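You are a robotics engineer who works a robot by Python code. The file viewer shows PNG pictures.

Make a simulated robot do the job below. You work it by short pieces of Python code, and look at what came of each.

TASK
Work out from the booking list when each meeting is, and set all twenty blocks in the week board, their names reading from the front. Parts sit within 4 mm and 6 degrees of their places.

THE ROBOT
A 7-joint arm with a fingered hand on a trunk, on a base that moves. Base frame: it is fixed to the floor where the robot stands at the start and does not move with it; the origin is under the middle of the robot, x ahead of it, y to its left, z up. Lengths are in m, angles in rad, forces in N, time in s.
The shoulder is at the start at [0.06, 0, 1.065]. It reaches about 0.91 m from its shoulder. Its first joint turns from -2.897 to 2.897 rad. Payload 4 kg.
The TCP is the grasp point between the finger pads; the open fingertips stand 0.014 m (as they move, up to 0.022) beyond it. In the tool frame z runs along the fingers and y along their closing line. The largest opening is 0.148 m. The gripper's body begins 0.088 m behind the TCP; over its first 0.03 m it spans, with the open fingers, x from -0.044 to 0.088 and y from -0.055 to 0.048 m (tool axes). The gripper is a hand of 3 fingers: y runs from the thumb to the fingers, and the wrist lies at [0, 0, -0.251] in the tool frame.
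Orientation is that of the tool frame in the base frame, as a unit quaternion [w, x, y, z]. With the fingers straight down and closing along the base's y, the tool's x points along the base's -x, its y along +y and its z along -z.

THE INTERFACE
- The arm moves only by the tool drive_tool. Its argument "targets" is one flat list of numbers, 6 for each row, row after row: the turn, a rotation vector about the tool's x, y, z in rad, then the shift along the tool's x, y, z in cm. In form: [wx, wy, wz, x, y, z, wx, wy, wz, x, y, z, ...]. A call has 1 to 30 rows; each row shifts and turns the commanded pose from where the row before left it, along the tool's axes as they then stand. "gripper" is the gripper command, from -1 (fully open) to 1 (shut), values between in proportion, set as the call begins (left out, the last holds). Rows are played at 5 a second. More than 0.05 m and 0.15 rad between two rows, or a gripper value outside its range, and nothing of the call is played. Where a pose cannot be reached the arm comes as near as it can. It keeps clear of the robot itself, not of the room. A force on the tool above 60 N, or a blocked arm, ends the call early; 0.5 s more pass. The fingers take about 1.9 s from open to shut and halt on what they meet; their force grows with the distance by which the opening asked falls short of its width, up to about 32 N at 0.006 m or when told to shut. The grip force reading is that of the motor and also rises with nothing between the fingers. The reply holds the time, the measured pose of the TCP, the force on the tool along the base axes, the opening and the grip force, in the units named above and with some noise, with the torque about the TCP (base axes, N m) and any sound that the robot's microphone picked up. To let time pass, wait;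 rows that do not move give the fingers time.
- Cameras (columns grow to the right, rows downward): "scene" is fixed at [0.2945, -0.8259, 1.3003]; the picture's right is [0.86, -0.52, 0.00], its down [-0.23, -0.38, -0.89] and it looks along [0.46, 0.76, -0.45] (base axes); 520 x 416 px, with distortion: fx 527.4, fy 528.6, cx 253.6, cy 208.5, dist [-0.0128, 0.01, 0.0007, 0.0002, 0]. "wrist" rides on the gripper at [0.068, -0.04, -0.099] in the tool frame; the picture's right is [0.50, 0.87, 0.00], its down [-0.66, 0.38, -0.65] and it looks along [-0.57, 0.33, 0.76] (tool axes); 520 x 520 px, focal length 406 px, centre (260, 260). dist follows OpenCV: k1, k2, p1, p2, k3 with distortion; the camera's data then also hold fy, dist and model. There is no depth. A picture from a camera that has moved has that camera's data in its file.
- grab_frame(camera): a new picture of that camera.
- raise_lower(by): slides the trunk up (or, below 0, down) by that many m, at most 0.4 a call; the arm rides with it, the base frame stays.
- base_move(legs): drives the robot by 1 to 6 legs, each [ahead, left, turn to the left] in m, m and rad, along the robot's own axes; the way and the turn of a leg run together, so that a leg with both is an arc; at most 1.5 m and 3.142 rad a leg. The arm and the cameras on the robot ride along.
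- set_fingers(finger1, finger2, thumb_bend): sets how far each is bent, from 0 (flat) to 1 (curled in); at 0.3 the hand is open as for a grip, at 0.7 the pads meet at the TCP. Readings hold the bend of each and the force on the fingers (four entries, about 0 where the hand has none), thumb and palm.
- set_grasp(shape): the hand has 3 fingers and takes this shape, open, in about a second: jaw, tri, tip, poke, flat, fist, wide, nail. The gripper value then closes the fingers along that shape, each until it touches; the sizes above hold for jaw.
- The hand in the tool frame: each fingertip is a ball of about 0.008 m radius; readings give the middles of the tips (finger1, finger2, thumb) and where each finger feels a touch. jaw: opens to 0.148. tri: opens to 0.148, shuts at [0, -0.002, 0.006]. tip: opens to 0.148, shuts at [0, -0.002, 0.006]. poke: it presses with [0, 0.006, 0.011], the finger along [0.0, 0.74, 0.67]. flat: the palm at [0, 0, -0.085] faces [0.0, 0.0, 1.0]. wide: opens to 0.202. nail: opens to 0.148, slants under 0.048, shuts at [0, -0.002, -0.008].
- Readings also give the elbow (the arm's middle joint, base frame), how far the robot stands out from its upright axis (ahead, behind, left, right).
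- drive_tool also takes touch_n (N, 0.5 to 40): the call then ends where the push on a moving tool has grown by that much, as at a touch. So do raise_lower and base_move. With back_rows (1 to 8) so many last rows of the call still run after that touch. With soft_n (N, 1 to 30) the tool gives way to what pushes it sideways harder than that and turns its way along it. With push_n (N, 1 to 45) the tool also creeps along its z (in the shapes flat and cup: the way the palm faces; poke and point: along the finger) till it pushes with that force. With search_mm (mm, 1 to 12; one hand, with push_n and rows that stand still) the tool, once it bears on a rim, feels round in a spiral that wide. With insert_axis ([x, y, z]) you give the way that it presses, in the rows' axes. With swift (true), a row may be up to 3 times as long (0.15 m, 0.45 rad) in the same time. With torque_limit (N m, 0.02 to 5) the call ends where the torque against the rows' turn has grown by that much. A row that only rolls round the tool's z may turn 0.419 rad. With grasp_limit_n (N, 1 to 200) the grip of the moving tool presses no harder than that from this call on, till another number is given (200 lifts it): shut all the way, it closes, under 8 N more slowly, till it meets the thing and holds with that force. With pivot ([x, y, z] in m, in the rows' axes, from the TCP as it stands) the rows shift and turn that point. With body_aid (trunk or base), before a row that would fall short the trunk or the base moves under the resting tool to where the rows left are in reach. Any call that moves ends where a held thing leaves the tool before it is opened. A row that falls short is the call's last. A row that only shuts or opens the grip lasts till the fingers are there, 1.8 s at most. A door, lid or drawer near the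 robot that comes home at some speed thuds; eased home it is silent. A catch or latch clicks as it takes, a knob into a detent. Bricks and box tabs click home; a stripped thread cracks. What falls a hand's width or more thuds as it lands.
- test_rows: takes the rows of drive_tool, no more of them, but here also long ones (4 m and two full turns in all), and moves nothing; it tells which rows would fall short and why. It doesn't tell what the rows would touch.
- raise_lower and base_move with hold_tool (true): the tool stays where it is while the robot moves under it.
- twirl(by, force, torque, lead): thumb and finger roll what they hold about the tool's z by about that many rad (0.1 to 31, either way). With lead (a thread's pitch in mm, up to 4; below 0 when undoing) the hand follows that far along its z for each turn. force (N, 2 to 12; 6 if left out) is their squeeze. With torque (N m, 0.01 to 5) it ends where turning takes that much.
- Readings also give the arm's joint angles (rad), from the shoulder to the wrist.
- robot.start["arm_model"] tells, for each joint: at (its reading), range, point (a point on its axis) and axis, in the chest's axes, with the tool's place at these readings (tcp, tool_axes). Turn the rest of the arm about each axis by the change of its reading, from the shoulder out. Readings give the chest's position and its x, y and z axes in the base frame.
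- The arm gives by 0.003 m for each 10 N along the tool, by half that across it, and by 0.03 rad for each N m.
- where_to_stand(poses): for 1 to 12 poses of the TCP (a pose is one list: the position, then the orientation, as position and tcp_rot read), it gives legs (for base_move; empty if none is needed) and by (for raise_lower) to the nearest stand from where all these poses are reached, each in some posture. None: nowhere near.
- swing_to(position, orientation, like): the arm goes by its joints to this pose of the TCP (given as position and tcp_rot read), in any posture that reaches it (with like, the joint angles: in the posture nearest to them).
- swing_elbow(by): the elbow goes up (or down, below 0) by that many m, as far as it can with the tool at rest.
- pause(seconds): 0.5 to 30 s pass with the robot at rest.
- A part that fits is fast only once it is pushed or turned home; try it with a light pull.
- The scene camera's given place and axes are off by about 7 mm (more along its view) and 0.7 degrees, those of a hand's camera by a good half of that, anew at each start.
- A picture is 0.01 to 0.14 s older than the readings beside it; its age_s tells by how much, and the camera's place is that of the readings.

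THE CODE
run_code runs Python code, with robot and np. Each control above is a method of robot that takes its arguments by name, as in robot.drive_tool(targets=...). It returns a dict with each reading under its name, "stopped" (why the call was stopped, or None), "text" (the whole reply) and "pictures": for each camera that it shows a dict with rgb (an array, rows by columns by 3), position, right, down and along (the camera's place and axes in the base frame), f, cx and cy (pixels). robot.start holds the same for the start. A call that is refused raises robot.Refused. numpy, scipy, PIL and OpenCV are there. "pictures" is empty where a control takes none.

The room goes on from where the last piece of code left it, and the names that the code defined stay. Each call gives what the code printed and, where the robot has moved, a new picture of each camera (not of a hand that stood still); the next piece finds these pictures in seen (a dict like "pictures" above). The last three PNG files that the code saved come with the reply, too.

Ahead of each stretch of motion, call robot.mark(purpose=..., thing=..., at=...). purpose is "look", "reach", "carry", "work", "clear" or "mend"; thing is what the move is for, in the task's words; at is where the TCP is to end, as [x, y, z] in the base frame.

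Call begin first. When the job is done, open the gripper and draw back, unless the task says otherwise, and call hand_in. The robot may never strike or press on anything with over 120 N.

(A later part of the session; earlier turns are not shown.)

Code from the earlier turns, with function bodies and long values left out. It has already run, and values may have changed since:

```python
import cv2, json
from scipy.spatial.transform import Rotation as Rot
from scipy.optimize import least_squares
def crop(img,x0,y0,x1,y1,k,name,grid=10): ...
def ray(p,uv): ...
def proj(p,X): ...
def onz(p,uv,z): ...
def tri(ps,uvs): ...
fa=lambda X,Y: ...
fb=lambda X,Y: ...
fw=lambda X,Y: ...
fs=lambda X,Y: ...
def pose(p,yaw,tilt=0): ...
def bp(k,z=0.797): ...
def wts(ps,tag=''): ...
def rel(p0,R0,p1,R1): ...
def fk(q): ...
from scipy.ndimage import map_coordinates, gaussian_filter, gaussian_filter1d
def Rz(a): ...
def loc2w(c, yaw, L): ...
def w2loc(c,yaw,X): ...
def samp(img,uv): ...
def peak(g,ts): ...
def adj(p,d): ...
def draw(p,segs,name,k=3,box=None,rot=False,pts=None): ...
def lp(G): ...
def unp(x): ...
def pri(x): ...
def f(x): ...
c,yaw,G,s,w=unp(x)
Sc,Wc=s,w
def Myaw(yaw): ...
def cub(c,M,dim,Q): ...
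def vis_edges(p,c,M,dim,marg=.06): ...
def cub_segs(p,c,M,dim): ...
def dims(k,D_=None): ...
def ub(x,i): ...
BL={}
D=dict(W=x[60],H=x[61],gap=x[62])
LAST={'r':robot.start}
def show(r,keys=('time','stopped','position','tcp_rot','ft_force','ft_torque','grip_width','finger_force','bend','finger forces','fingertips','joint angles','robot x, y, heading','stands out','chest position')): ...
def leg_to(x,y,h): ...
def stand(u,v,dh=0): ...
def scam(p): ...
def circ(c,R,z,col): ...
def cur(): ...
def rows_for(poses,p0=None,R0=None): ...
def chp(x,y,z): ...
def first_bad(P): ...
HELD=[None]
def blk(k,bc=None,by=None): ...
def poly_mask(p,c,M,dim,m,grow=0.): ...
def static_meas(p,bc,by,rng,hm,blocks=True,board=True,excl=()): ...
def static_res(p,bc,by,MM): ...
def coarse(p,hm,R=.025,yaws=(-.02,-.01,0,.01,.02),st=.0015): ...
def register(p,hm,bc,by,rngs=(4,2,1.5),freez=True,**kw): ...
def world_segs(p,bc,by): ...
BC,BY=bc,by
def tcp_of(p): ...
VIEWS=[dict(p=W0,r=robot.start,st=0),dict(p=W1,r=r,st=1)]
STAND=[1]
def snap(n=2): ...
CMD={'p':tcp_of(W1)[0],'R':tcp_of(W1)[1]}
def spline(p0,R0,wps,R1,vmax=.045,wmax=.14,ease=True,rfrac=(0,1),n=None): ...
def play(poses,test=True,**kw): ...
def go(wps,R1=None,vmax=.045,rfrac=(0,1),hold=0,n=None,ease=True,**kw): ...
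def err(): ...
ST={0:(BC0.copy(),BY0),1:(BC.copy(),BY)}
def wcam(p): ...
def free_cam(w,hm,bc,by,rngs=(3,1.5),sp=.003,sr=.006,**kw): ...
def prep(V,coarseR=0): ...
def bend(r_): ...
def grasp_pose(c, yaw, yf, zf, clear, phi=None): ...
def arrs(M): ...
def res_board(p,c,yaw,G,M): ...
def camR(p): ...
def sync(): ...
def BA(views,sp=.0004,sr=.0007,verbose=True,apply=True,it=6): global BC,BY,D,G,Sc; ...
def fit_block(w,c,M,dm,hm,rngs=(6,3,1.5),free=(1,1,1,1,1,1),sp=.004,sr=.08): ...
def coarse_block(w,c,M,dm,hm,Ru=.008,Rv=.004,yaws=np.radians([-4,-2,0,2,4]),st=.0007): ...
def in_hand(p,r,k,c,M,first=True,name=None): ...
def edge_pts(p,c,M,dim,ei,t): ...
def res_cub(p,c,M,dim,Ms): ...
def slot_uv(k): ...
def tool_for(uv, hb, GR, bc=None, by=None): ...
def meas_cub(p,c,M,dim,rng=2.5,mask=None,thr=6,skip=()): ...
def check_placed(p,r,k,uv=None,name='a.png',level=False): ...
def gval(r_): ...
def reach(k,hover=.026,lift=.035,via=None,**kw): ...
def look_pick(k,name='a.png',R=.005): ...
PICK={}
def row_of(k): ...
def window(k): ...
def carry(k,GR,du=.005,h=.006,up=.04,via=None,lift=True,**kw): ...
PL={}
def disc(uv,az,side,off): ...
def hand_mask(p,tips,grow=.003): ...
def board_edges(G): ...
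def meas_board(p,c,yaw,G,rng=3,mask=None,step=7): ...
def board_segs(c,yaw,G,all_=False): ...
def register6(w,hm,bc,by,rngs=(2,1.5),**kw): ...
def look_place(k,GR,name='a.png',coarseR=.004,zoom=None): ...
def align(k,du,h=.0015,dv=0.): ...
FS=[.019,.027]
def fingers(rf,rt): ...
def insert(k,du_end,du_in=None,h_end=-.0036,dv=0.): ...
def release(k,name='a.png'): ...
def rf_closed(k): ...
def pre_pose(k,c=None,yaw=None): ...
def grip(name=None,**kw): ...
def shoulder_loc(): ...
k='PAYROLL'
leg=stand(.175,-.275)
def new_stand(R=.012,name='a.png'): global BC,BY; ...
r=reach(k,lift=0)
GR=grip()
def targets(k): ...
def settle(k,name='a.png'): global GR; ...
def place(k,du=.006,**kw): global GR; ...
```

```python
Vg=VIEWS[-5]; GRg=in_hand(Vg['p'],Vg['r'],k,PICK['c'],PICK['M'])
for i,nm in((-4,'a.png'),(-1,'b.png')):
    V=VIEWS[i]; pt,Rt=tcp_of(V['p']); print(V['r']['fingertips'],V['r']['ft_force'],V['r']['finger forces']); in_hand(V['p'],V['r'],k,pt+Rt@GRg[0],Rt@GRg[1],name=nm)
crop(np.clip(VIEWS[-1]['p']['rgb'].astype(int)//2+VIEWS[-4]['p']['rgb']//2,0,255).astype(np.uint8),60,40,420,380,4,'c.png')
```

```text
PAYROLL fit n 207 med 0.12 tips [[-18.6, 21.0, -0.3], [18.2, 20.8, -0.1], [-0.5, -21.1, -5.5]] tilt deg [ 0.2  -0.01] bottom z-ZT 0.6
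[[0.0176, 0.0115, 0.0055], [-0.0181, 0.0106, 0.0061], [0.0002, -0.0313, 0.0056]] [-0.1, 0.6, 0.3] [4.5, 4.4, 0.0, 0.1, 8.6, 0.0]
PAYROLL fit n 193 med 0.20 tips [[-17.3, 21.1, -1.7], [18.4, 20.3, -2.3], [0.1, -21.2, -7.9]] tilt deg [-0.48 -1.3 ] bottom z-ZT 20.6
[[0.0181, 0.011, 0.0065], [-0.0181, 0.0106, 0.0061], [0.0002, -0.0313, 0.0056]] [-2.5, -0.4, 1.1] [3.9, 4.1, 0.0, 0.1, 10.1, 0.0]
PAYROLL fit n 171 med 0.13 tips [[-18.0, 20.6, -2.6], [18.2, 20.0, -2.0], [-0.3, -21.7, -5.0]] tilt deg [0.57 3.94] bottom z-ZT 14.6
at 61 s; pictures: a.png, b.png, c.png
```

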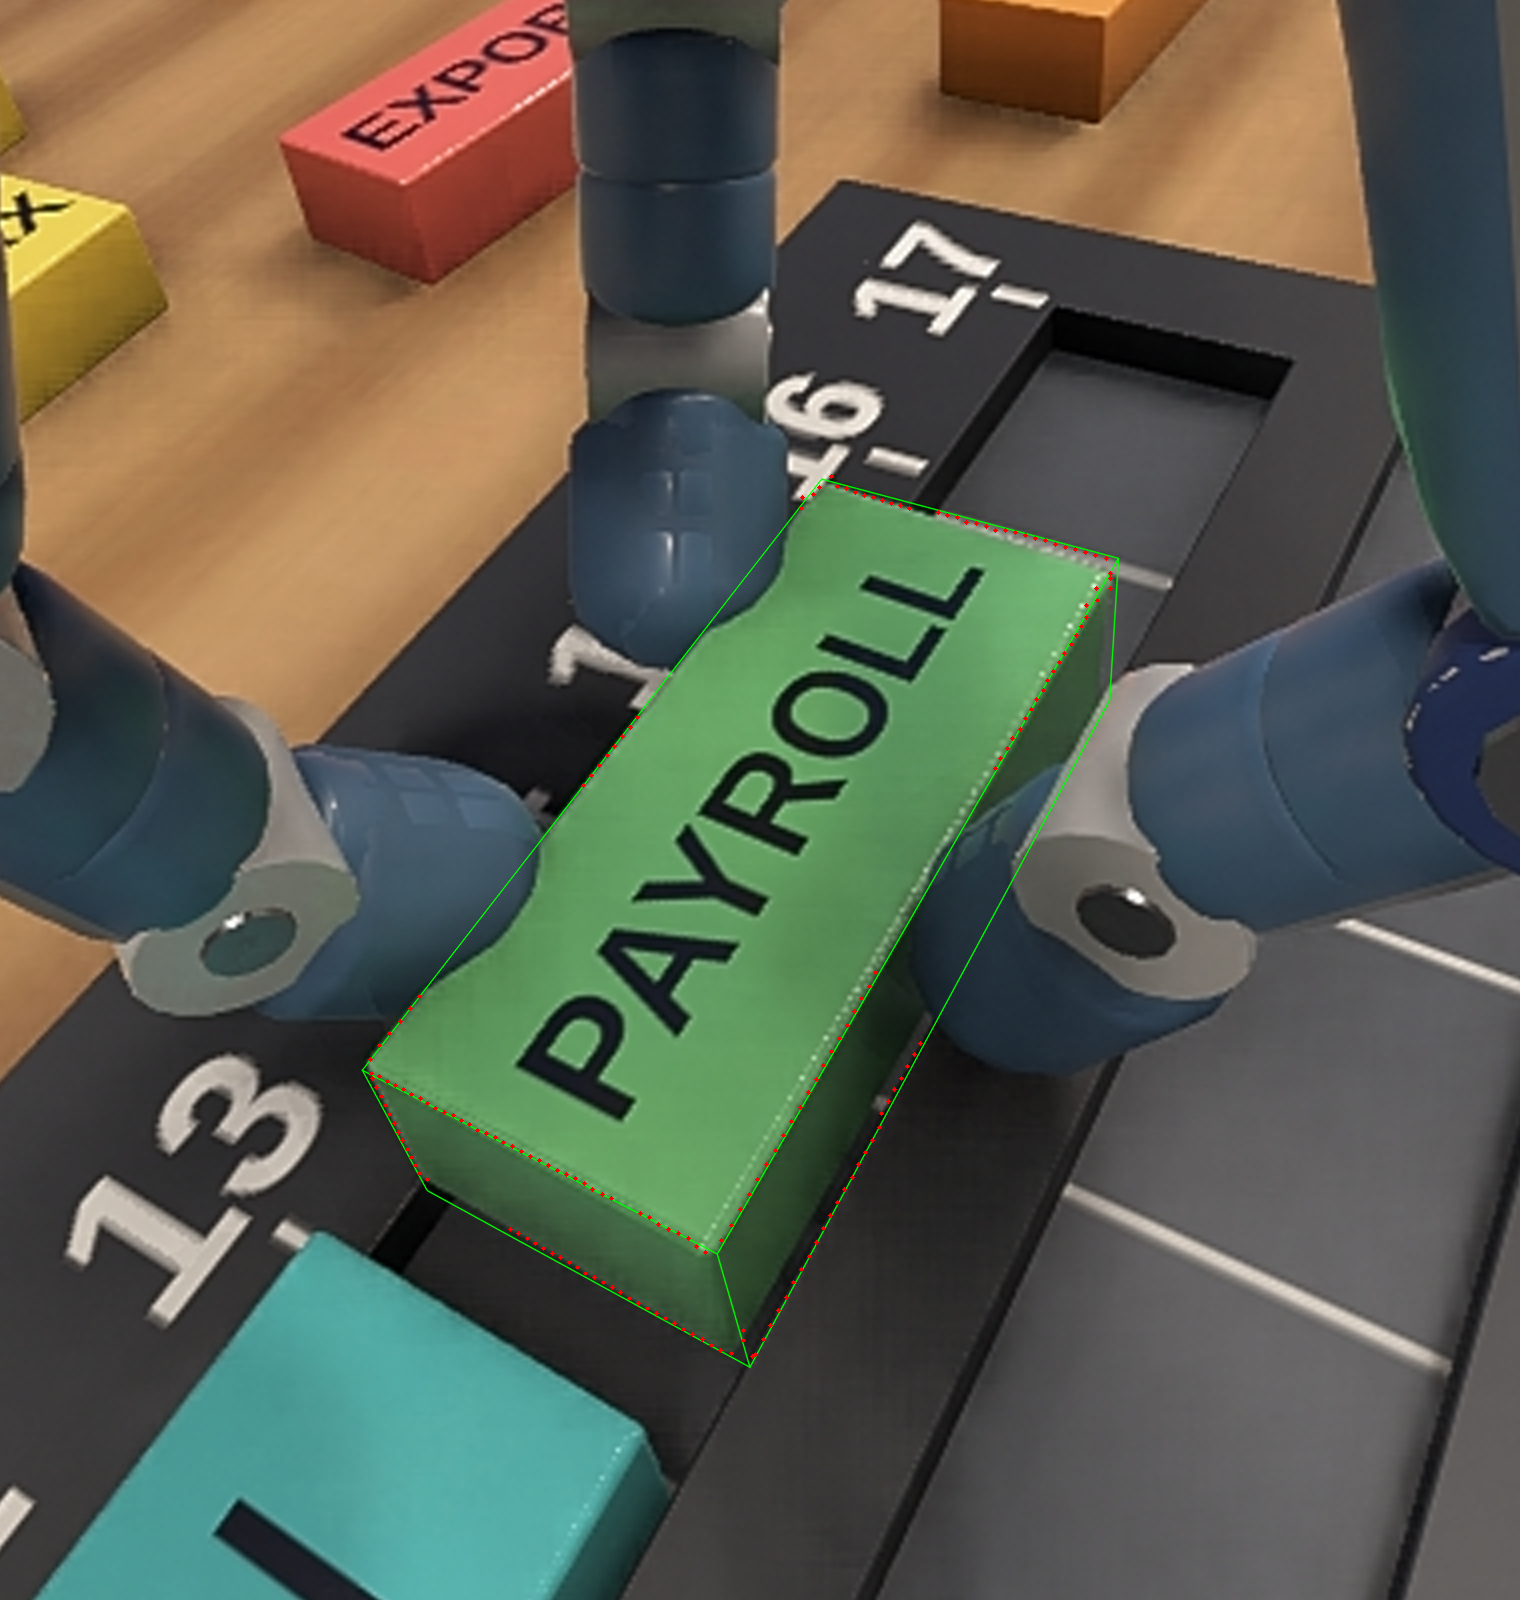

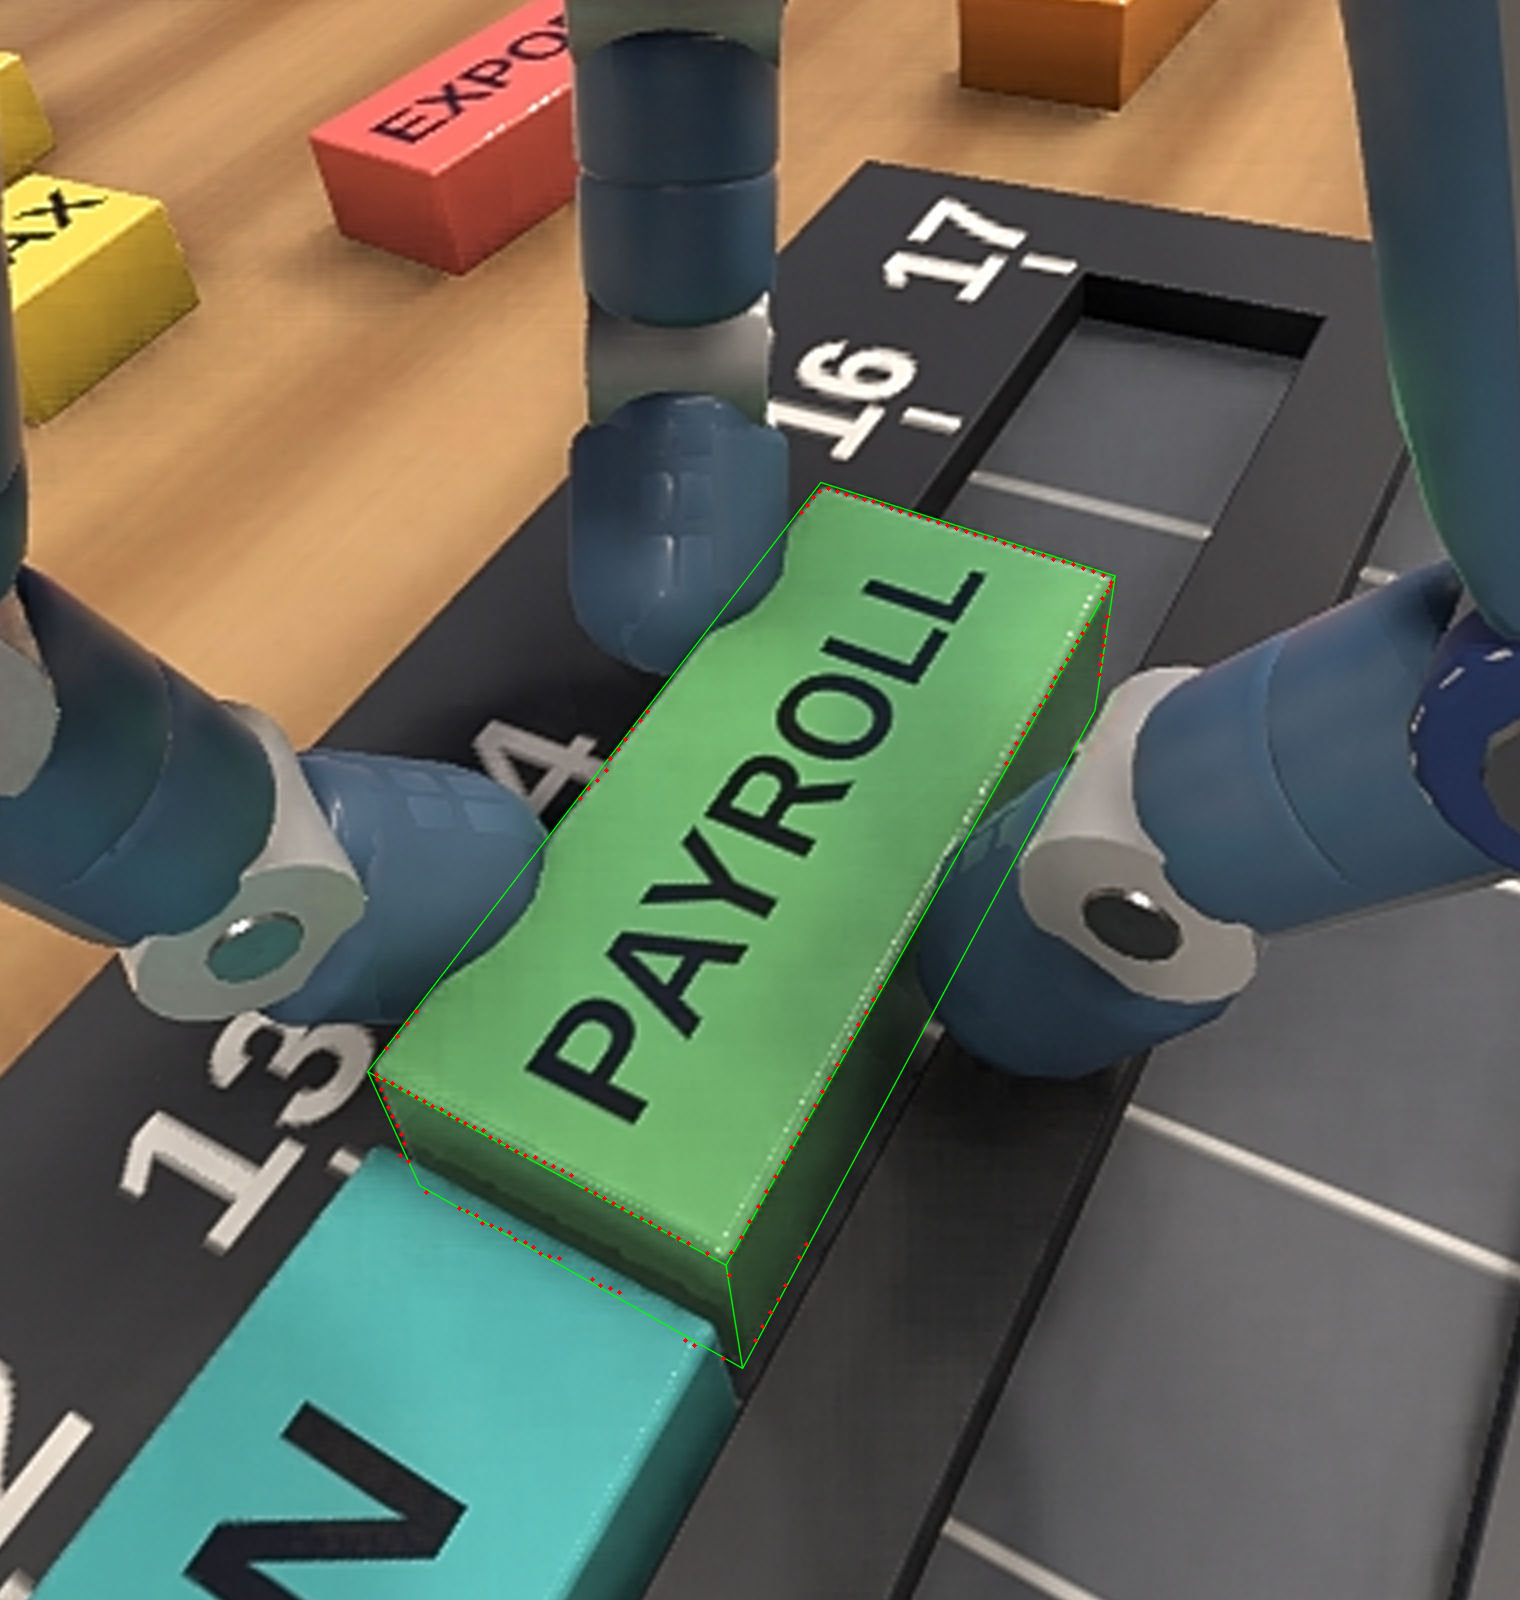

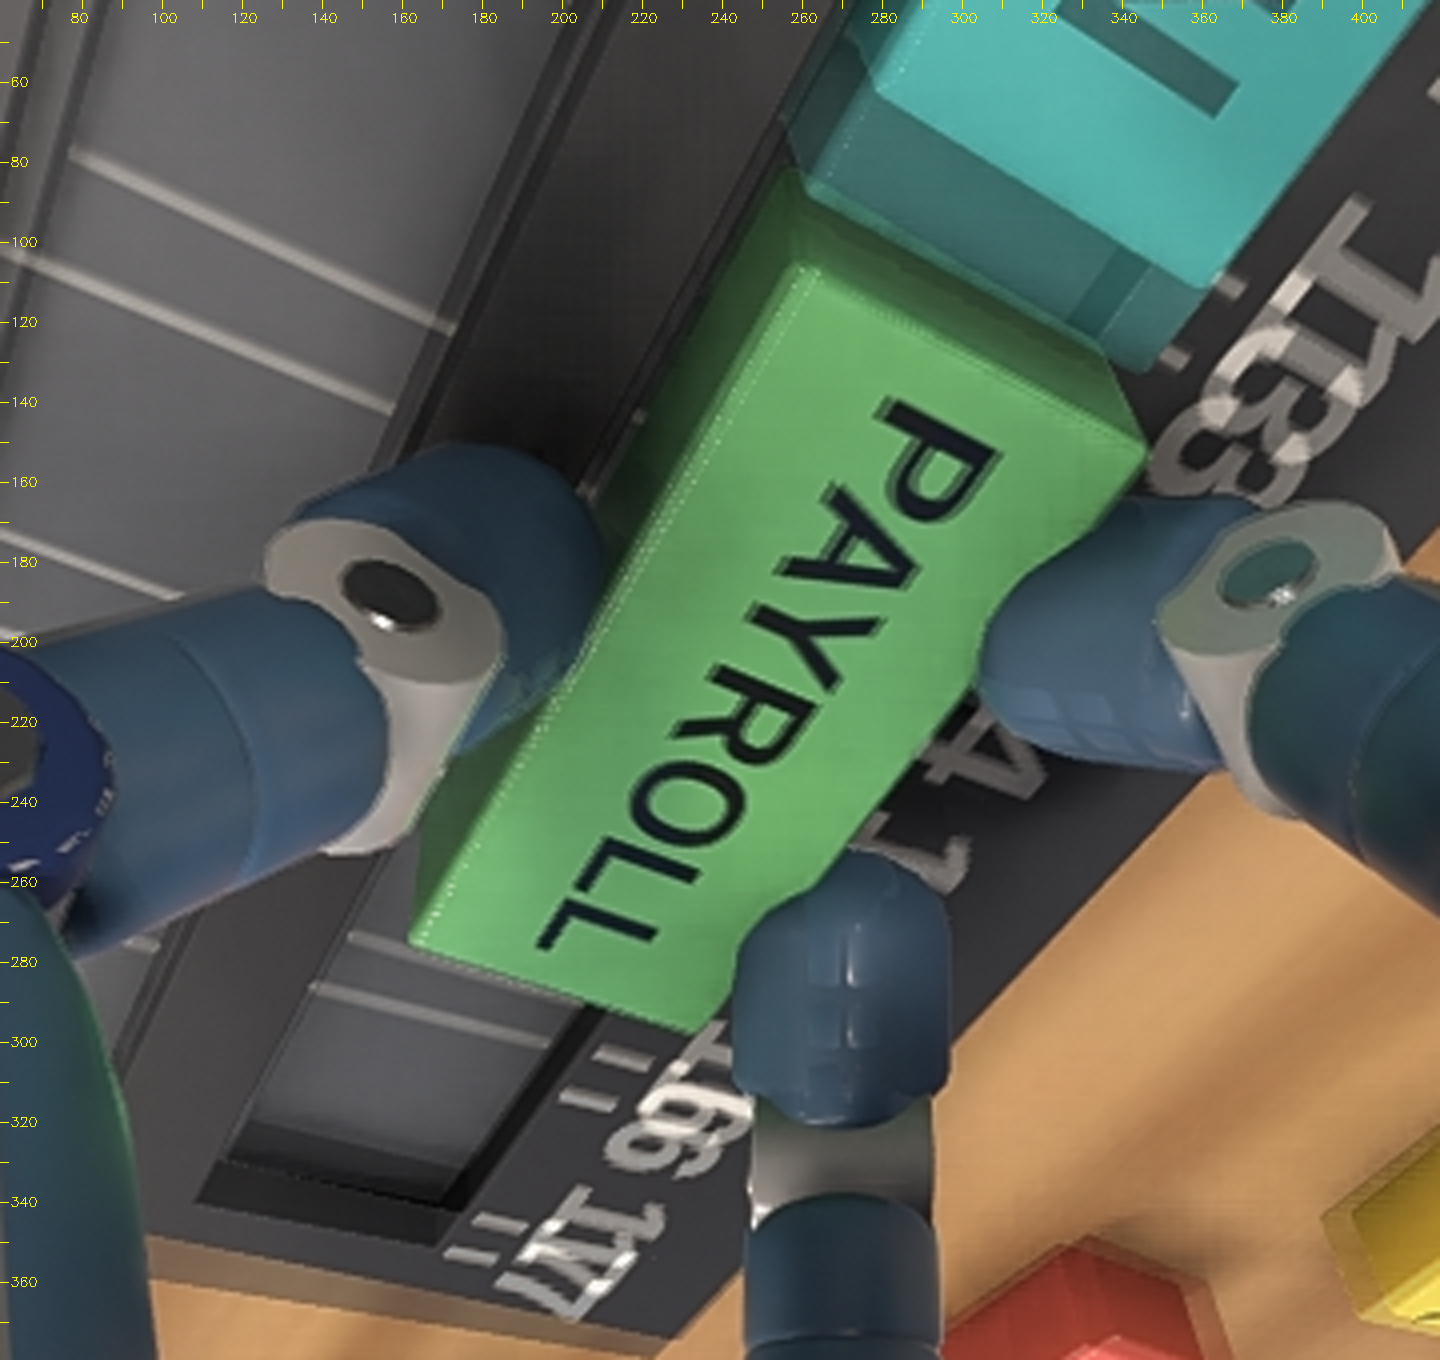

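```python
def norm_img(rgb,sig):
    g=np.log(rgb.astype(float).max(2)+15); return gaussian_filter(g,sig)-gaussian_filter(g,sig*3+4)
def top_masked(w,c,M,dm,hm):
    m=np.zeros((520,520),np.uint8); Q=np.array([[-1,-1],[1,-1],[1,1],[-1,1]])*[dm[0]/2-.0012,dm[1]/2-.0025]
    cv2.fillConvexPoly(m,np.round(proj(w,np.c_[Q,np.zeros(4)]@M.T+c)).astype(np.int32),1); m[hm>0]=0
    g=w['rgb'].astype(float).max(2); bg=cv2.dilate(g*m,np.ones((11,11))); mm=gaussian_filter(m.astype(float),3)
    bg=gaussian_filter(bg*m,3)/np.maximum(mm,1e-3); dark=np.clip(1-g/np.maximum(bg,1),0,1)*m
    return dark,m
def make_template(p,r,k,G_):
    w=wcam(p); pt,Rt=tcp_of(p); c,M=pt+Rt@G_[0],Rt@G_[1]; dm=dims(k); hm=hand_mask(w,r['fingertips'],.001)
    dark,m=top_masked(w,c,M,dm,hm)
    uu,vv=np.meshgrid(np.arange(-dm[0]/2+.002,dm[0]/2-.002,.0004),np.arange(-.0095,.0096,.0004)); L=np.c_[uu.ravel(),vv.ravel(),0*uu.ravel()]
    U=proj(w,L@M.T+c); ok=(samp(cv2.erode(m,np.ones((3,3))).astype(float),U)>.99)&(samp(gaussian_filter((dark>.35)*1.,3),U)>.02)
    return dict(L=L[ok],I={s:samp(gaussian_filter(dark,s),U[ok]) for s in(3,1.8,.9)},G=G_,k=k)
def track(p,r,T,G_=None,verbose=True):
    k=T['k']; w=wcam(p); pt,Rt=tcp_of(p); G_=G_ or T['G']; c,M=pt+Rt@G_[0],Rt@G_[1]; dm=dims(k); hm=hand_mask(w,r['fingertips'],.0005); L=T['L']
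    dark,m=top_masked(w,c,M,dm,hm); g=gaussian_filter(dark,1.8); t=T['I'][1.8]-T['I'][1.8].mean(); best=(-9,)
    for dy in np.radians([-2,-1,0,1,2]):
        X=L[::3]@(M@Rz(dy)).T+c
        for du in np.arange(-.003,.0031,.0005):
            for dv in np.arange(-.0035,.0036,.0005):
                a=samp(g,proj(w,X+M@[du,dv,0])); a=a-a.mean(); sc=a@t[::3]/np.linalg.norm(a)/np.linalg.norm(t[::3])
                if sc>best[0]: best=(sc,du,dv,dy)
    x=np.array([best[1],best[2],0,0,0,best[3],1,0]); ub_=lambda x:(c+M@x[:3],M@Rot.from_rotvec(x[3:6]).as_matrix())
    for s in(1.8,.9,.9):
        dark,m=top_masked(w,*ub_(x),dm,hm); g=gaussian_filter(dark,s); ok=samp(m.astype(float),proj(w,L@ub_(x)[1].T+ub_(x)[0]))>.99; un=L[ok,0]/dm[0]
        def f(x):
            c2,M2=ub_(x); return np.r_[(samp(g,proj(w,L[ok]@M2.T+c2))*(x[6]+x[7]*un)-T['I'][s][ok])/.15,x[:3]/[.003,.004,.0015],x[3:6]/[.03,.02,.04]]
        x=least_squares(f,x,x_scale=[.001]*3+[.01]*3+[.1,.1],diff_step=None,loss='soft_l1').x
    c2,M2=ub_(x); ncc=np.corrcoef(samp(g,proj(w,L[ok]@M2.T+c2)),T['I'][.9][ok])[0,1]
    Gn=(Rt.T@(c2-pt),Rt.T@M2); dd=T['G'][1].T@(Gn[0]-T['G'][0]); rv=Rot.from_matrix(T['G'][1].T@Gn[1]).as_rotvec()
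    if verbose: print(k,'track ncc %.3f'%ncc,'moved in hand mm',(1e3*dd).round(2),'deg',np.degrees(rv).round(2),'tilt',np.degrees(M2[2,:2]).round(2))
    return Gn,ncc
TPL=make_template(Vg['p'],Vg['r'],k,GRg); print(len(TPL['L']))
for V in VIEWS[-6:]:
    if V is VIEWS[-6]:
        pt,Rt=tcp_of(V['p']); Gh=(Rt.T@(PICK['c']-pt),Rt.T@PICK['M']); Gn,_=track(V['p'],V['r'],TPL,Gh,False); print('hover check',1e3*Gh[1].T@(Gn[0]-Gh[0]),np.degrees(Rot.from_matrix(Gh[1].T@Gn[1]).as_rotvec()),_)
    else: Gn,_=track(V['p'],V['r'],TPL)
```

```text
4991
hover check [-0.0898  0.0206  0.1722] [ 0.2424 -0.1694  0.1021] 0.9981541456801888
PAYROLL track ncc 1.000 moved in hand mm [ 0.  0. -0.] deg [-0. -0. -0.] tilt [ 0.2  -0.01]
PAYROLL track ncc 0.998 moved in hand mm [-0.1  -0.61  0.03] deg [ 1.77 -0.18 -0.06] tilt [0.19 1.69]
PAYROLL track ncc 0.999 moved in hand mm [-0.07 -0.61  0.04] deg [ 1.93  0.09 -0.03] tilt [0.43 3.  ]
PAYROLL track ncc 0.999 moved in hand mm [-0.07 -0.63  0.01] deg [ 1.89 -0.13 -0.07] tilt [0.14 0.26]
PAYROLL track ncc 0.998 moved in hand mm [-0.23 -1.3   0.25] deg [2.43 0.88 0.9 ] tilt [0.39 3.91]
at 61 s; pictures: none, as the robot has not moved
```

```python
def look_place(k,GR,name=None,coarseR=.004,zoom=None,V=None):
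    if V is None: p=snap(); r=LAST['r']
    else: p,r=V['p'],V['r']
    pt,Rt=tcp_of(p); w=wcam(p)
    GR2,ncc=track(p,r,TPL,GR); c,M=pt+Rt@GR2[0],Rt@GR2[1]
    hm=hand_mask(w,r['fingertips'],.001); poly_mask(w,c,M,dims(k),hm,grow=5)
    bc,by=coarse(w,hm,R=coarseR,yaws=(-.015,0,.015) if coarseR>.008 else (0,),st=.001 if coarseR<.008 else .0015)
    bc,by,MM,e=register(w,hm,bc,by,rngs=(4,2.5,1.5),blocks=False)
    l=w2loc(bc,by,c-M[:,2]*D['H'])[0]; Ml=Myaw(by).T@M; d=l-[*slot_uv(k),G['zt']]; yw=np.arctan2(Ml[1,0],Ml[0,0])
    w6,x6,e6=register6(w,hm,bc,by,blocks=False); Rr=camR(w6)@camR(w).T; c6=w6['position']+Rr@(c-w['position']); M6=Rr@M
    d6=w2loc(bc,by,c6-M6[:,2]*D['H'])[0]-[*slot_uv(k),G['zt']]; Ml6=Myaw(by).T@M6; yw6=np.arctan2(Ml6[1,0],Ml6[0,0])
    print('  board',(1e3*(bc-BC)).round(1),'%.1f'%(1e3*(by-BY)),'n',len(e),'med %.2f'%np.median(abs(e)),'| du,dv,h',(1e3*d).round(2),'yaw %.2f'%np.degrees(yw),'| 6dof',(1e3*d6).round(2),'%.2f'%np.degrees(yw6),'win',np.round(1e3*np.array(window(k)),1),'F',r['ft_force'])
    if name: draw(w,world_segs(w,bc,by)+[(*s,(255,255,0)) for s in cub_segs(w,c,M,dims(k))],name,3,rot=True,pts=[m[2] for m in MM['board']])
    PL.update(GR=GR2,bc=bc,by=by,d=d,yaw=yw,tilt=Ml[2,:2],d6=d6,good=ncc>.95 and np.median(abs(e))<.3 and len(e)>80 and np.abs(d-d6).max()<.0008); return GR2
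for V in VIEWS[-4:]: GR=look_place(k,GRg,V=V,name='a.png')
```

```text
PAYROLL track ncc 0.998 moved in hand mm [-0.1  -0.61  0.03] deg [ 1.77 -0.18 -0.06] tilt [0.19 1.69]
  board [-0.7  1.1  1.2] -0.6 n 195 med 0.11 | du,dv,h [ 7.86 -0.7   3.62] yaw -0.02 | 6dof [ 7.88 -0.76  3.57] 0.04 win [-1.2 72.5] F [-0.1, 0.6, 0.3]
PAYROLL track ncc 0.999 moved in hand mm [-0.07 -0.61  0.04] deg [ 1.93  0.09 -0.03] tilt [0.43 3.  ]
  board [-0.   1.1  0.2] -1.1 n 213 med 0.13 | du,dv,h [1.29 1.77 0.26] yaw -0.57 | 6dof [1.22 1.71 0.23] -0.54 win [-1.2 72.5] F [-0.4, 0.0, -0.9]
PAYROLL track ncc 0.999 moved in hand mm [-0.07 -0.63  0.01] deg [ 1.89 -0.13 -0.07] tilt [0.14 0.26]
  board [0.  0.  0.9] 1.9 n 218 med 0.13 | du,dv,h [-0.06  0.21  1.7 ] yaw 0.42 | 6dof [0.02 0.19 1.56] 0.49 win [-1.2 72.5] F [0.4, -0.5, -0.8]
PAYROLL track ncc 0.998 moved in hand mm [-0.23 -1.3   0.25] deg [2.43 0.88 0.9 ] tilt [0.39 3.91]
  board [1.3 0.5 1.2] 1.3 n 195 med 0.14 | du,dv,h [ 1.17  1.33 -0.57] yaw 0.44 | 6dof [ 1.11  1.23 -0.52] 0.51 win [-1.2 72.5] F [-2.5, -0.4, 1.1]
at 61 s; pictures: a.png
```

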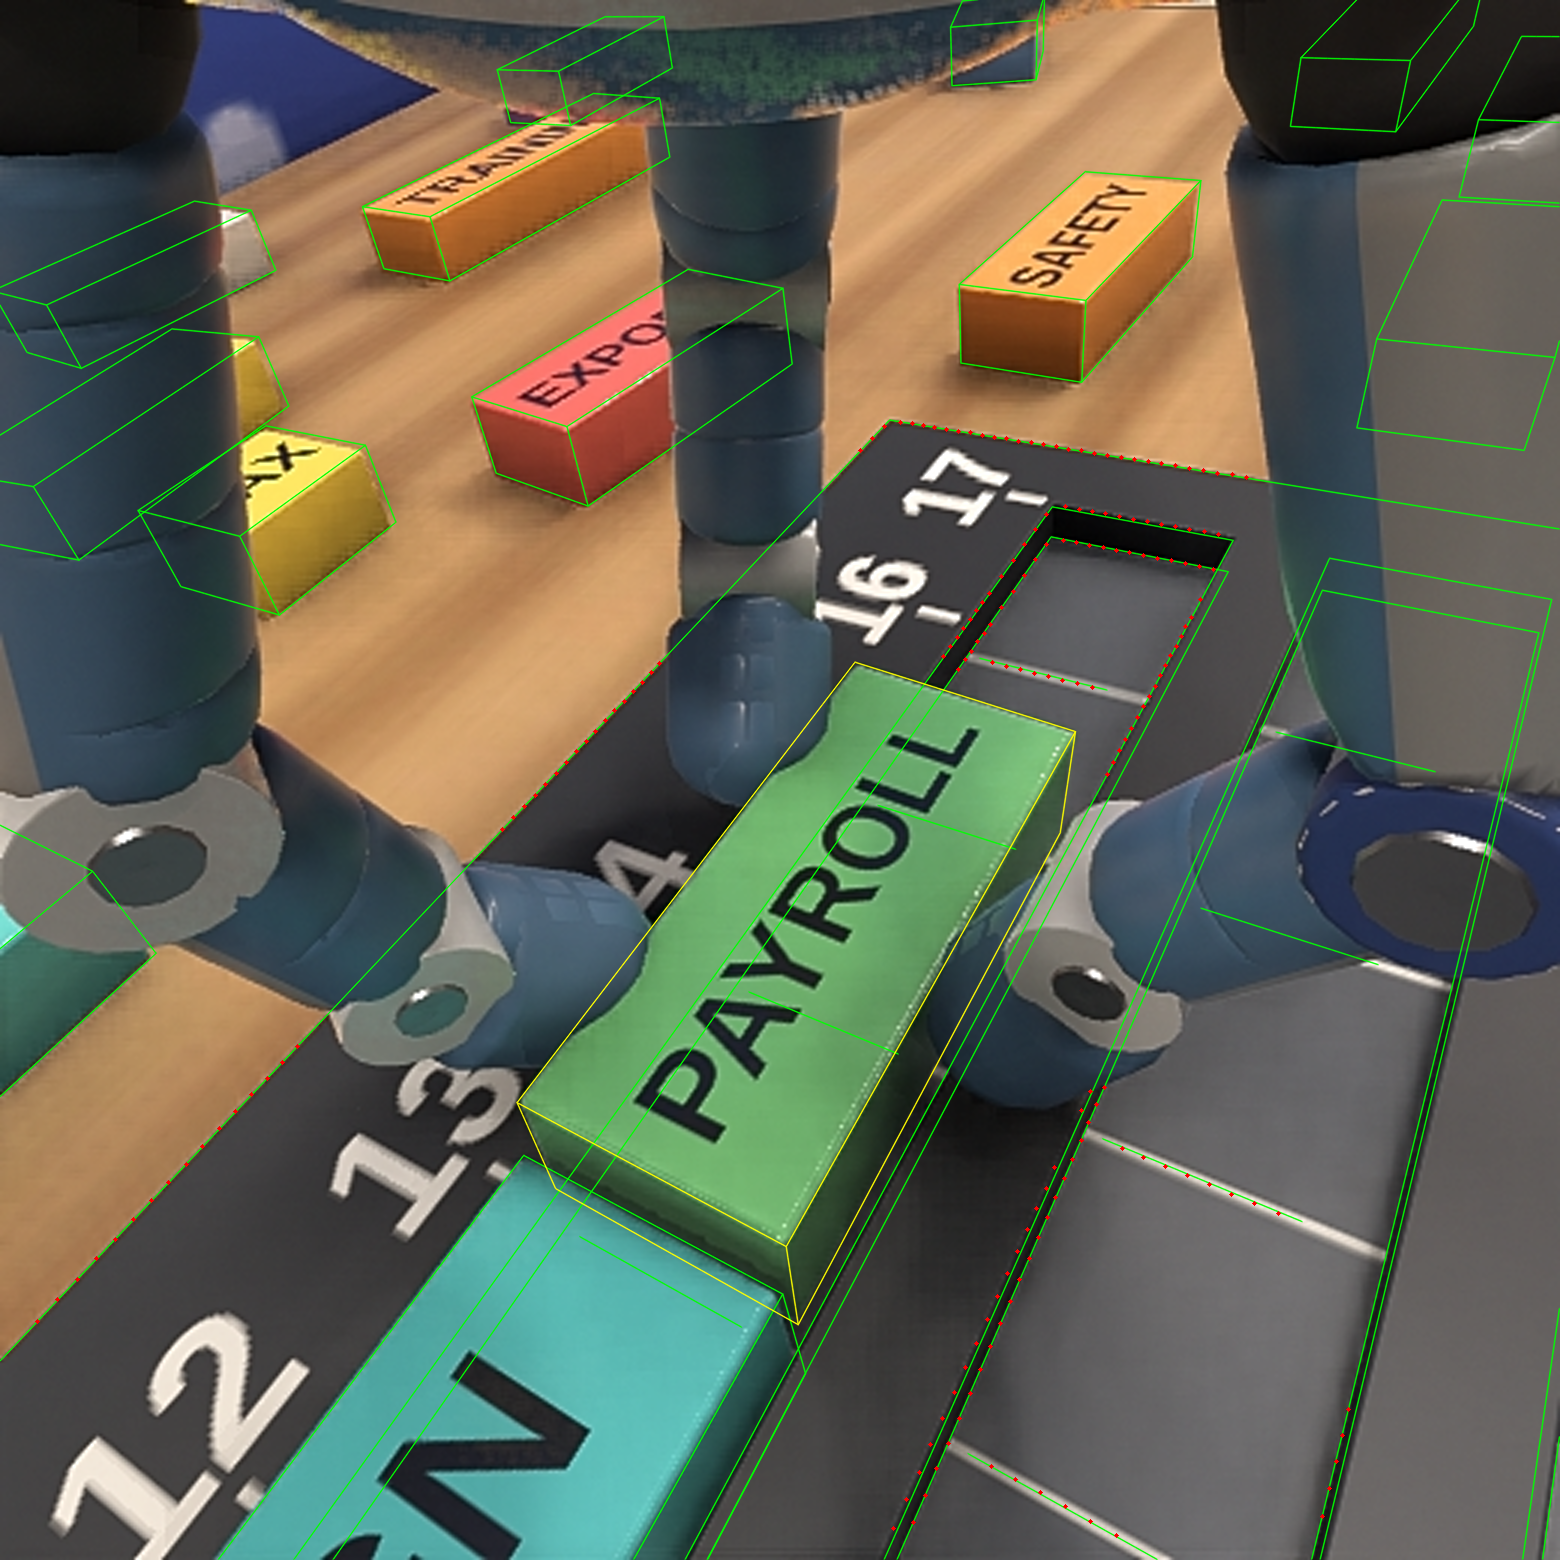

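```python
GRfree,_=track(VIEWS[-2]['p'],VIEWS[-2]['r'],TPL,verbose=False)
PL['GR']=GRfree; robot.mark(purpose='mend',thing='PAYROLL block',at=tool_for(slot_uv(k),-.004,GRfree)[0].tolist())
align(k,.0005); GR=look_place(k,GRfree)
def settle(k,name='a.png',tries=2):
    global GR
    du_in,du_end,last=targets(k); lo,hi=window(k)
    for it in range(tries+1):
        if not PL['good']: print('measurement doubtful'); return False
        d=(PL['d']+PL['d6'])/2; L=dims(k)[0]
        ok=abs(d[1])<.0009 and abs(PL['yaw'])<.02 and abs(PL['tilt'][0])<.02 and abs(PL['tilt'][1])<.02 and d[2]<.0035 and abs(d[0]-du_in)<(.0013 if last else .002)
        if ok: break
        if it==tries: print('not aligned'); return False
        align(k,du_in); GR=look_place(k,GR)
    r=insert(k,du_end,du_in=du_in if last else max(d[0],du_in-.0003),h_end=-.0033); GR=look_place(k,GR)
    if PL['d'][2]<-.0018 and abs(PL['tilt'][0])*dims(k)[0]/2<.0012 and abs(PL['tilt'][1])<.045:
        release(k,name); return True
    print('NOT IN'); return False
def insert(k,du_end,du_in=None,h_end=-.0036,dv=0.):
    d=(PL['d']+PL['d6'])/2; du_in=d[0] if du_in is None else du_in; sync()
    dy=abs(PL['yaw'])*dims(k)[0]/2>.0002
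    hs=[max(.0009,d[2]-.0008),-.0004,-.0017,-.0027,h_end]; us=[du_in,du_in,du_in,(du_in+du_end)/2,du_end]
    Mb=Myaw(PL['by']); c=CMD['p']+CMD['R']@PL['GR'][0]; R1=(Rz(-PL['yaw']) if dy else np.eye(3))@CMD['R']; p0=c-R1@PL['GR'][0]
    P=[(p0+Mb@[u-d[0],dv-d[1],h-d[2]],R1) for u,h in zip(us,hs)]
    r=play(P,touch_n=3); show(r,('time','finger forces'))
    return r
robot.mark(purpose='carry',thing='PAYROLL block',at=tool_for(slot_uv(k),-.004,GRfree)[0].tolist())
settle(k,tries=0)
```

```text
PAYROLL track ncc 0.998 moved in hand mm [-0.2  -1.19  0.02] deg [2.6  0.19 0.6 ] tilt [-0.2   1.06]
  board [-1.7  0.6  1.3] 1.6 n 194 med 0.14 | du,dv,h [1.29 1.03 0.13] yaw 0.09 | 6dof [1.36 1.18 0.03] 0.05 win [-1.2 72.5] F [0.0, 0.4, -0.3]
not aligned
at 61 s; pictures: scene, wrist
```

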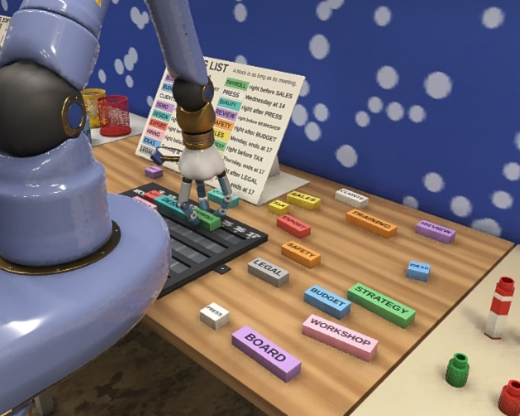

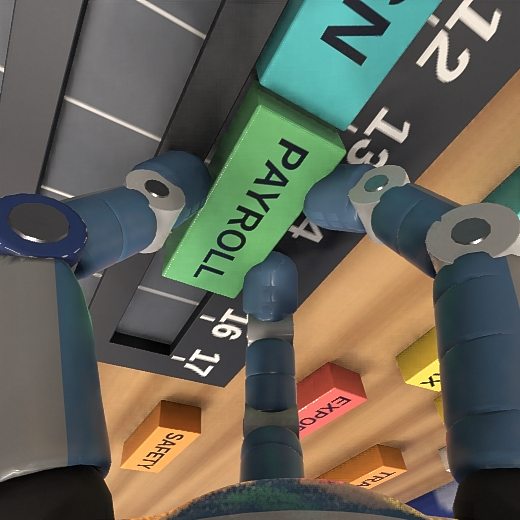

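```python
du_in,du_end,last=targets(k)
r=insert(k,du_end,du_in=.0005,h_end=-.0033); GR=look_place(k,GR)
if PL['d'][2]<-.0018 and abs(PL['tilt'][1])<.045: release(k)
```

```text
time 62.6
  finger forces [4.6, 4.8, 0.0, 0.1, 8.6, 0.1]
PAYROLL track ncc 0.999 moved in hand mm [-0.18 -1.16  0.05] deg [2.75 0.11 0.7 ] tilt [-0.21  1.14]
  board [-1.2  0.9  0.1] 1.2 n 222 med 0.14 | du,dv,h [-1.47 -0.4  -2.82] yaw 0.20 | 6dof [-1.44 -0.41 -2.96] 0.26 win [-1.2 72.5] F [0.1, -0.2, 0.2]
  time 63.8
  ft_force [1.2, 0.4, 0.5]
  finger forces [0.0, 0.0, 0.1, 0.1, 0.0, 0.0]
PAYROLL placed: du,dv,dz mm [-1.16 -0.69  0.08] yaw 0.27 tilt [-0.39  0.33] n 126 med 0.08
PAYROLL placed: du,dv,dz mm [-1.31 -0.63  0.  ] yaw 0.11 tilt [-0.  0.] n 124 med 0.13
at 64 s; pictures: scene, wrist, a.png
```

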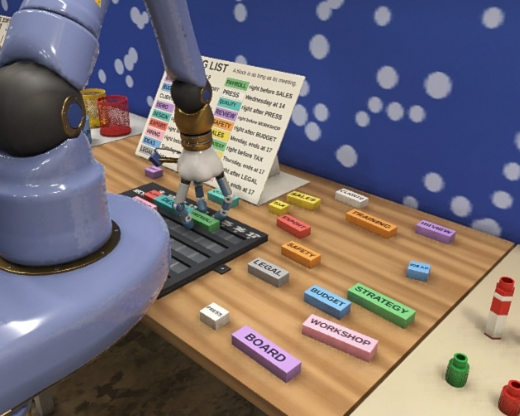

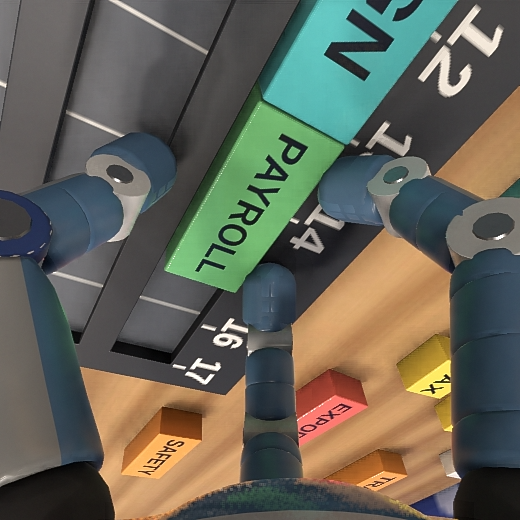

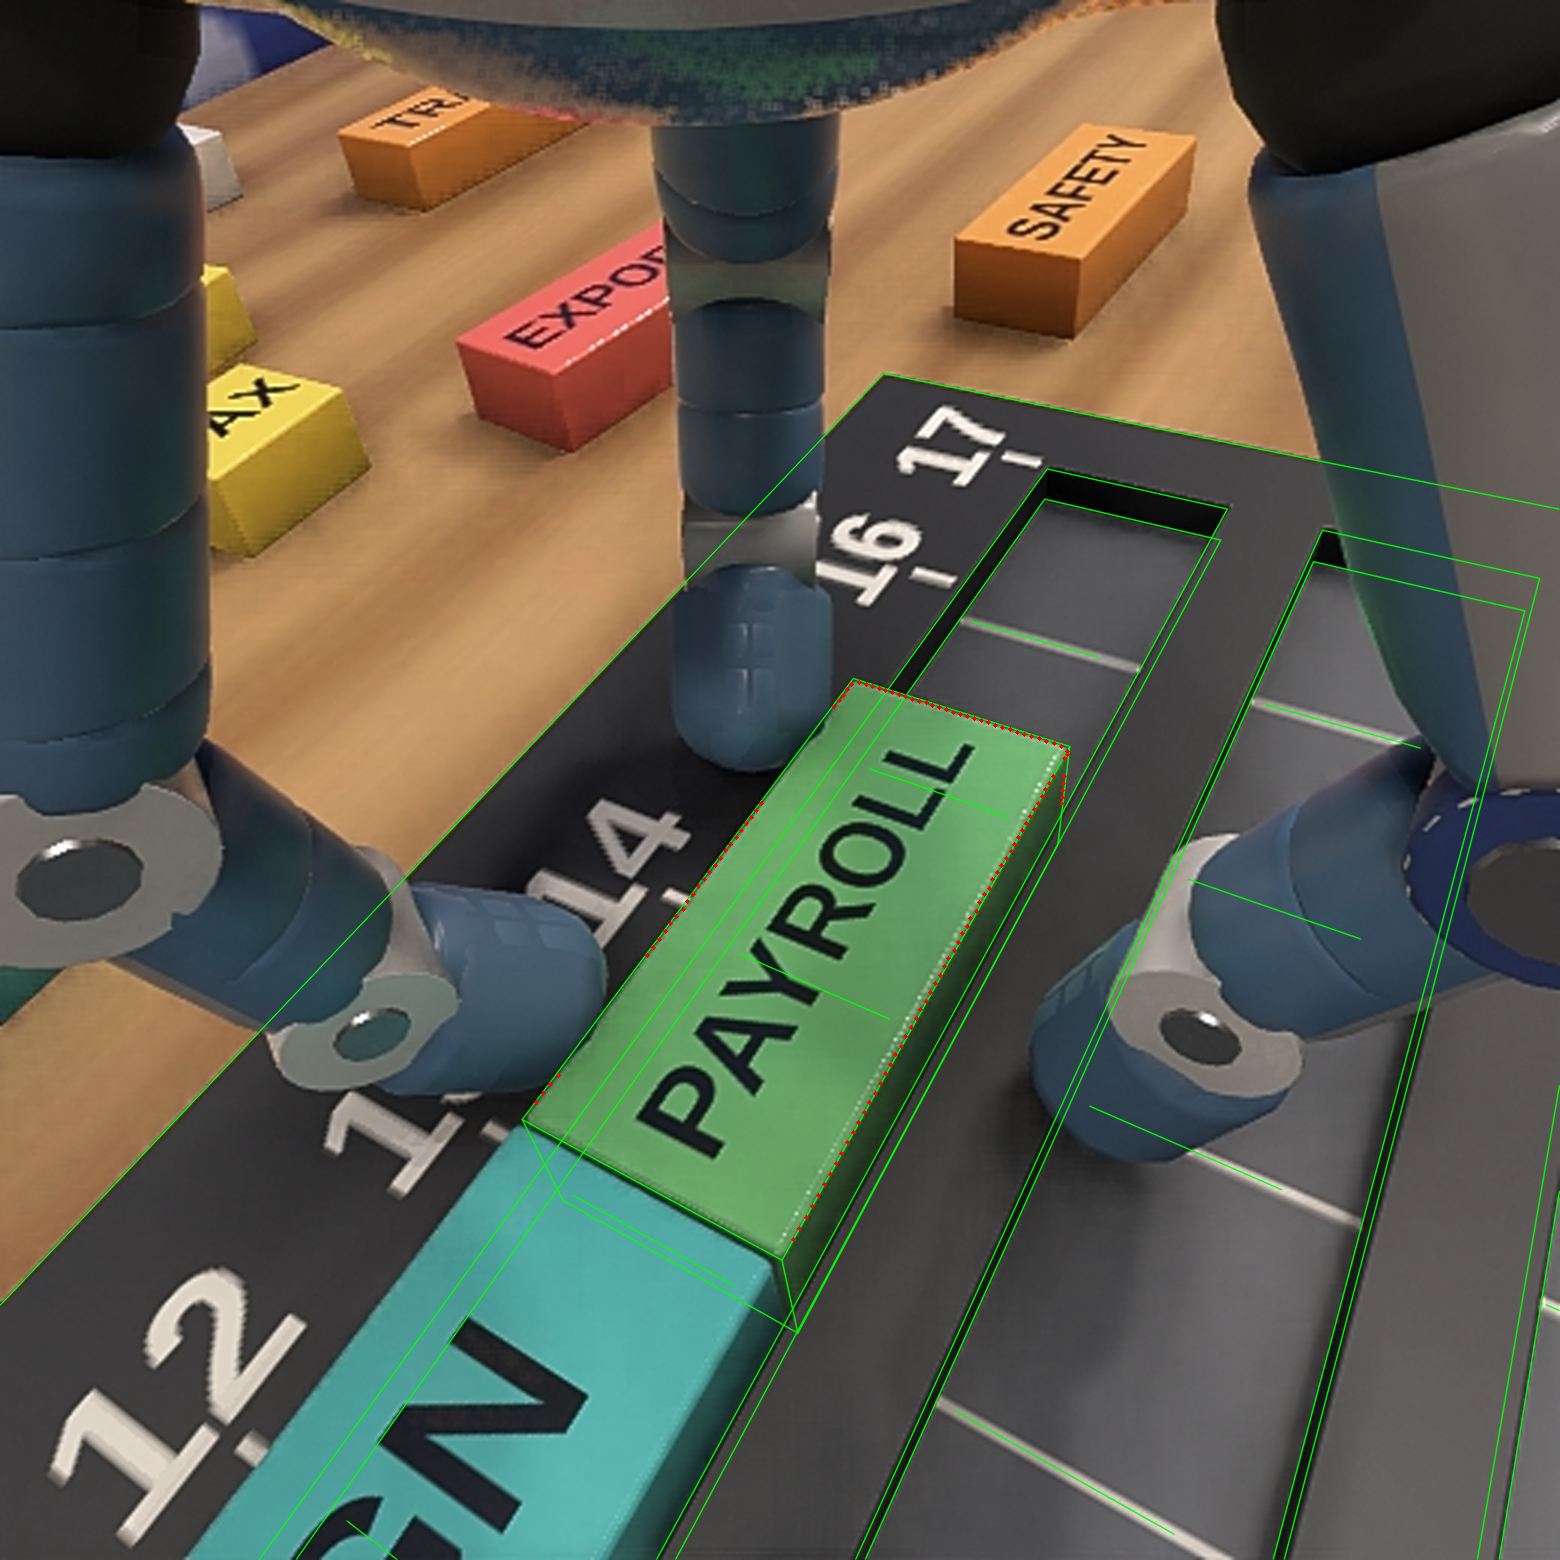

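```python
def incam(V):  # camera of a view, in board-local coordinates
    w=wcam(V['p']); bc,by=ST[V['st']]; M_=Myaw(by); q=dict(w); q['position']=M_.T@(w['position']-bc); q['right'],q['down'],q['along']=(M_.T@camR(w)).T; return q
bc,by=ST[0]; M_=Myaw(by); sl_=dict(Sc); sl_['position']=M_.T@(Sc['position']-bc); sl_['right'],sl_['down'],sl_['along']=(M_.T@camR(Sc)).T
w0,w1=incam(VIEWS[0]),incam(VIEWS[1])
print('bottom right',tri([sl_,w0,w1],[fa(1368,335),fw(842,428),fw(610,609)]))
print('plate rear right',tri([sl_,w0],[fb(600,33),fw(908,264)]))
print('bottom left',onz(sl_,fs(405,466),0.0))
def onu(p,uv,u): d=ray(p,uv)[0]; return p['position']+d*(u-p['position'][0])/d[0]
uR=tri([sl_,w0,w1],[fa(1368,335),fw(842,428),fw(610,609)])[0][0]
print('top right',onu(sl_,(180+877/7-.5,540/7-.5),uR),'edge in w1',onu(w1,fw(683,235),uR))
print('strut foot',onz(sl_,fb(490,42),.003))
def card_dist(Xl):
    # distance of board-local points from the card (slab), its stand and the back wall
    a=np.array([0,CARD['v0'],0]); e=np.array([0,np.sin(CARD['lean']),np.cos(CARD['lean'])]); n=np.array([0,e[2],-e[1]])
    s=(Xl-a)@e; t=(Xl-a)@n; du=np.maximum(0,np.maximum(Xl[:,0]-CARD['u1'],CARD['u0']-Xl[:,0]))
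    d1=np.sqrt(du**2+np.maximum(0,np.maximum(-s,s-.31))**2+np.maximum(0,np.maximum(-t,t-.004))**2)
    d2=np.where(t>0,np.hypot(np.maximum(0,Xl[:,0]-CARD['u1']+.02),np.maximum(0,Xl[:,2]-.27)),1)
    return np.minimum(np.minimum(d1,d2),.47-Xl[:,1])
def hand_spheres():
    S=[]; ez=np.array([0,0,1.])
    for az,rr in((30,FS[0]),(150,FS[0]),(270,FS[1])):
        e=np.array([np.cos(np.radians(az)),np.sin(np.radians(az)),0]); t=e*rr+ez*.006; d=e*(rr+.014)-ez*.012; mid=e*np.interp(rr,[.0145,.038,.082],[.046,.063,.07])-ez*.043; b=e*.04-ez*.088
        for P0,P1 in((t,d),(d,mid),(mid,b)): S+=[(*(P0+(P1-P0)*s_),.0115) for s_ in np.linspace(0,1,4)]
        S.append((*(e*.025-ez*.108),.025))
    S+=[(0,0,-.11,.04),(0,0,-.14,.04),(0,0,-.18,.035),(0,0,-.22,.04),(0,0,-.251,.05),(.074,-.042,-.108,.017),(.055,-.032,-.115,.008),(.065,-.037,-.13,.008)]
    return np.array(S)
def clearance(poses):
    S=hand_spheres(); out=[]; prev=(CMD['p'],CMD['R'])
    for p_,R_ in poses:
        for f_ in(.33,.66,1):
            X=w2loc(BC,BY,S[:,:3]@R_.T+prev[0]*(1-f_)+p_*f_); d=card_dist(X)-S[:,3]; out.append((d.min(),int(d.argmin())))
        prev=(p_,R_)
    return min(out)
```

```text
bottom right (array([0.0435, 0.2489, 0.001 ]), [np.float64(0.00023567633611899777), np.float64(0.00019479816045052568), np.float64(0.00025064662243811986)])
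plate rear right (array([0.045 , 0.4354, 0.0035]), [np.float64(0.00041732239063772125), np.float64(0.0004173223906378046)])
bottom left [[-0.4188  0.2467  0.    ]]
top right [0.0435 0.3964 0.2637] edge in w1 [0.0435 0.3285 0.1448]
strut foot [[0.0133 0.3889 0.003 ]]
at 64 s; pictures: none, as the robot has not moved
```

```python
CARD=dict(u0=-.42,u1=.0445,v0=.2475,lean=np.arctan2(.3964-.2489,.2637))
OFFU={'SALES':.008}
_pp=pre_pose
def pre_pose(k,c=None,yaw=None):
    p_,R_=_pp(k,c,yaw); return p_-R_[:,0]*OFFU.get(k,0),R_
def play(poses,test=True,minclear=.004,**kw):
    rows=rows_for(poses,CMD['p'],CMD['R'])
    if test:
        cl=clearance(poses)
        if cl[0]<minclear: raise RuntimeError('card clearance %s'%(cl,))
        t=robot.test_rows(targets=rows)['text']
        if not t.startswith('every row'): raise RuntimeError(t)
    r=robot.drive_tool(targets=rows,**kw); LAST['r']=r
    CMD['p'],CMD['R']=np.array(poses[-1][0]),poses[-1][1]
    if r['stopped']: print('STOPPED:',r['stopped'])
    return r
k='SALES'; pg,Rg=pre_pose(k); sync(); p0=CMD['p']; ph=pg+[0,0,.026]; zc=p0[2]+.035
via=[loc2w(BC,BY,[.135,.24,zc-BC[2]])[0]]
print(clearance(spline(p0,CMD['R'],[[p0[0],p0[1],zc]]+via+[[ph[0],ph[1],zc],ph,pg],Rg)))
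for kk in('QUALITY','DEMO','TAX','CLIENTS','REVIEW'):
    a,b=pre_pose(kk); S=hand_spheres(); d=card_dist(w2loc(BC,BY,S[:,:3]@b.T+a))-S[:,3]; print(kk,BL[kk],d.min(),d.argmin())
```

```text
(np.float64(0.01872829948332107), 7)
QUALITY [-0.0278  0.2097  0.0036] 0.008542726947096926 13
DEMO [-0.2621  0.194   0.0213] 0.01750873106708496 13
TAX [0.0957 0.2599 0.0265] -0.00516464942168134 7
CLIENTS [ 0.1811  0.4131 -0.0729] 0.008588482215356807 7
REVIEW [0.3912 0.3975 0.0088] 0.027077487872815786 20
at 64 s; pictures: none, as the robot has not moved
```

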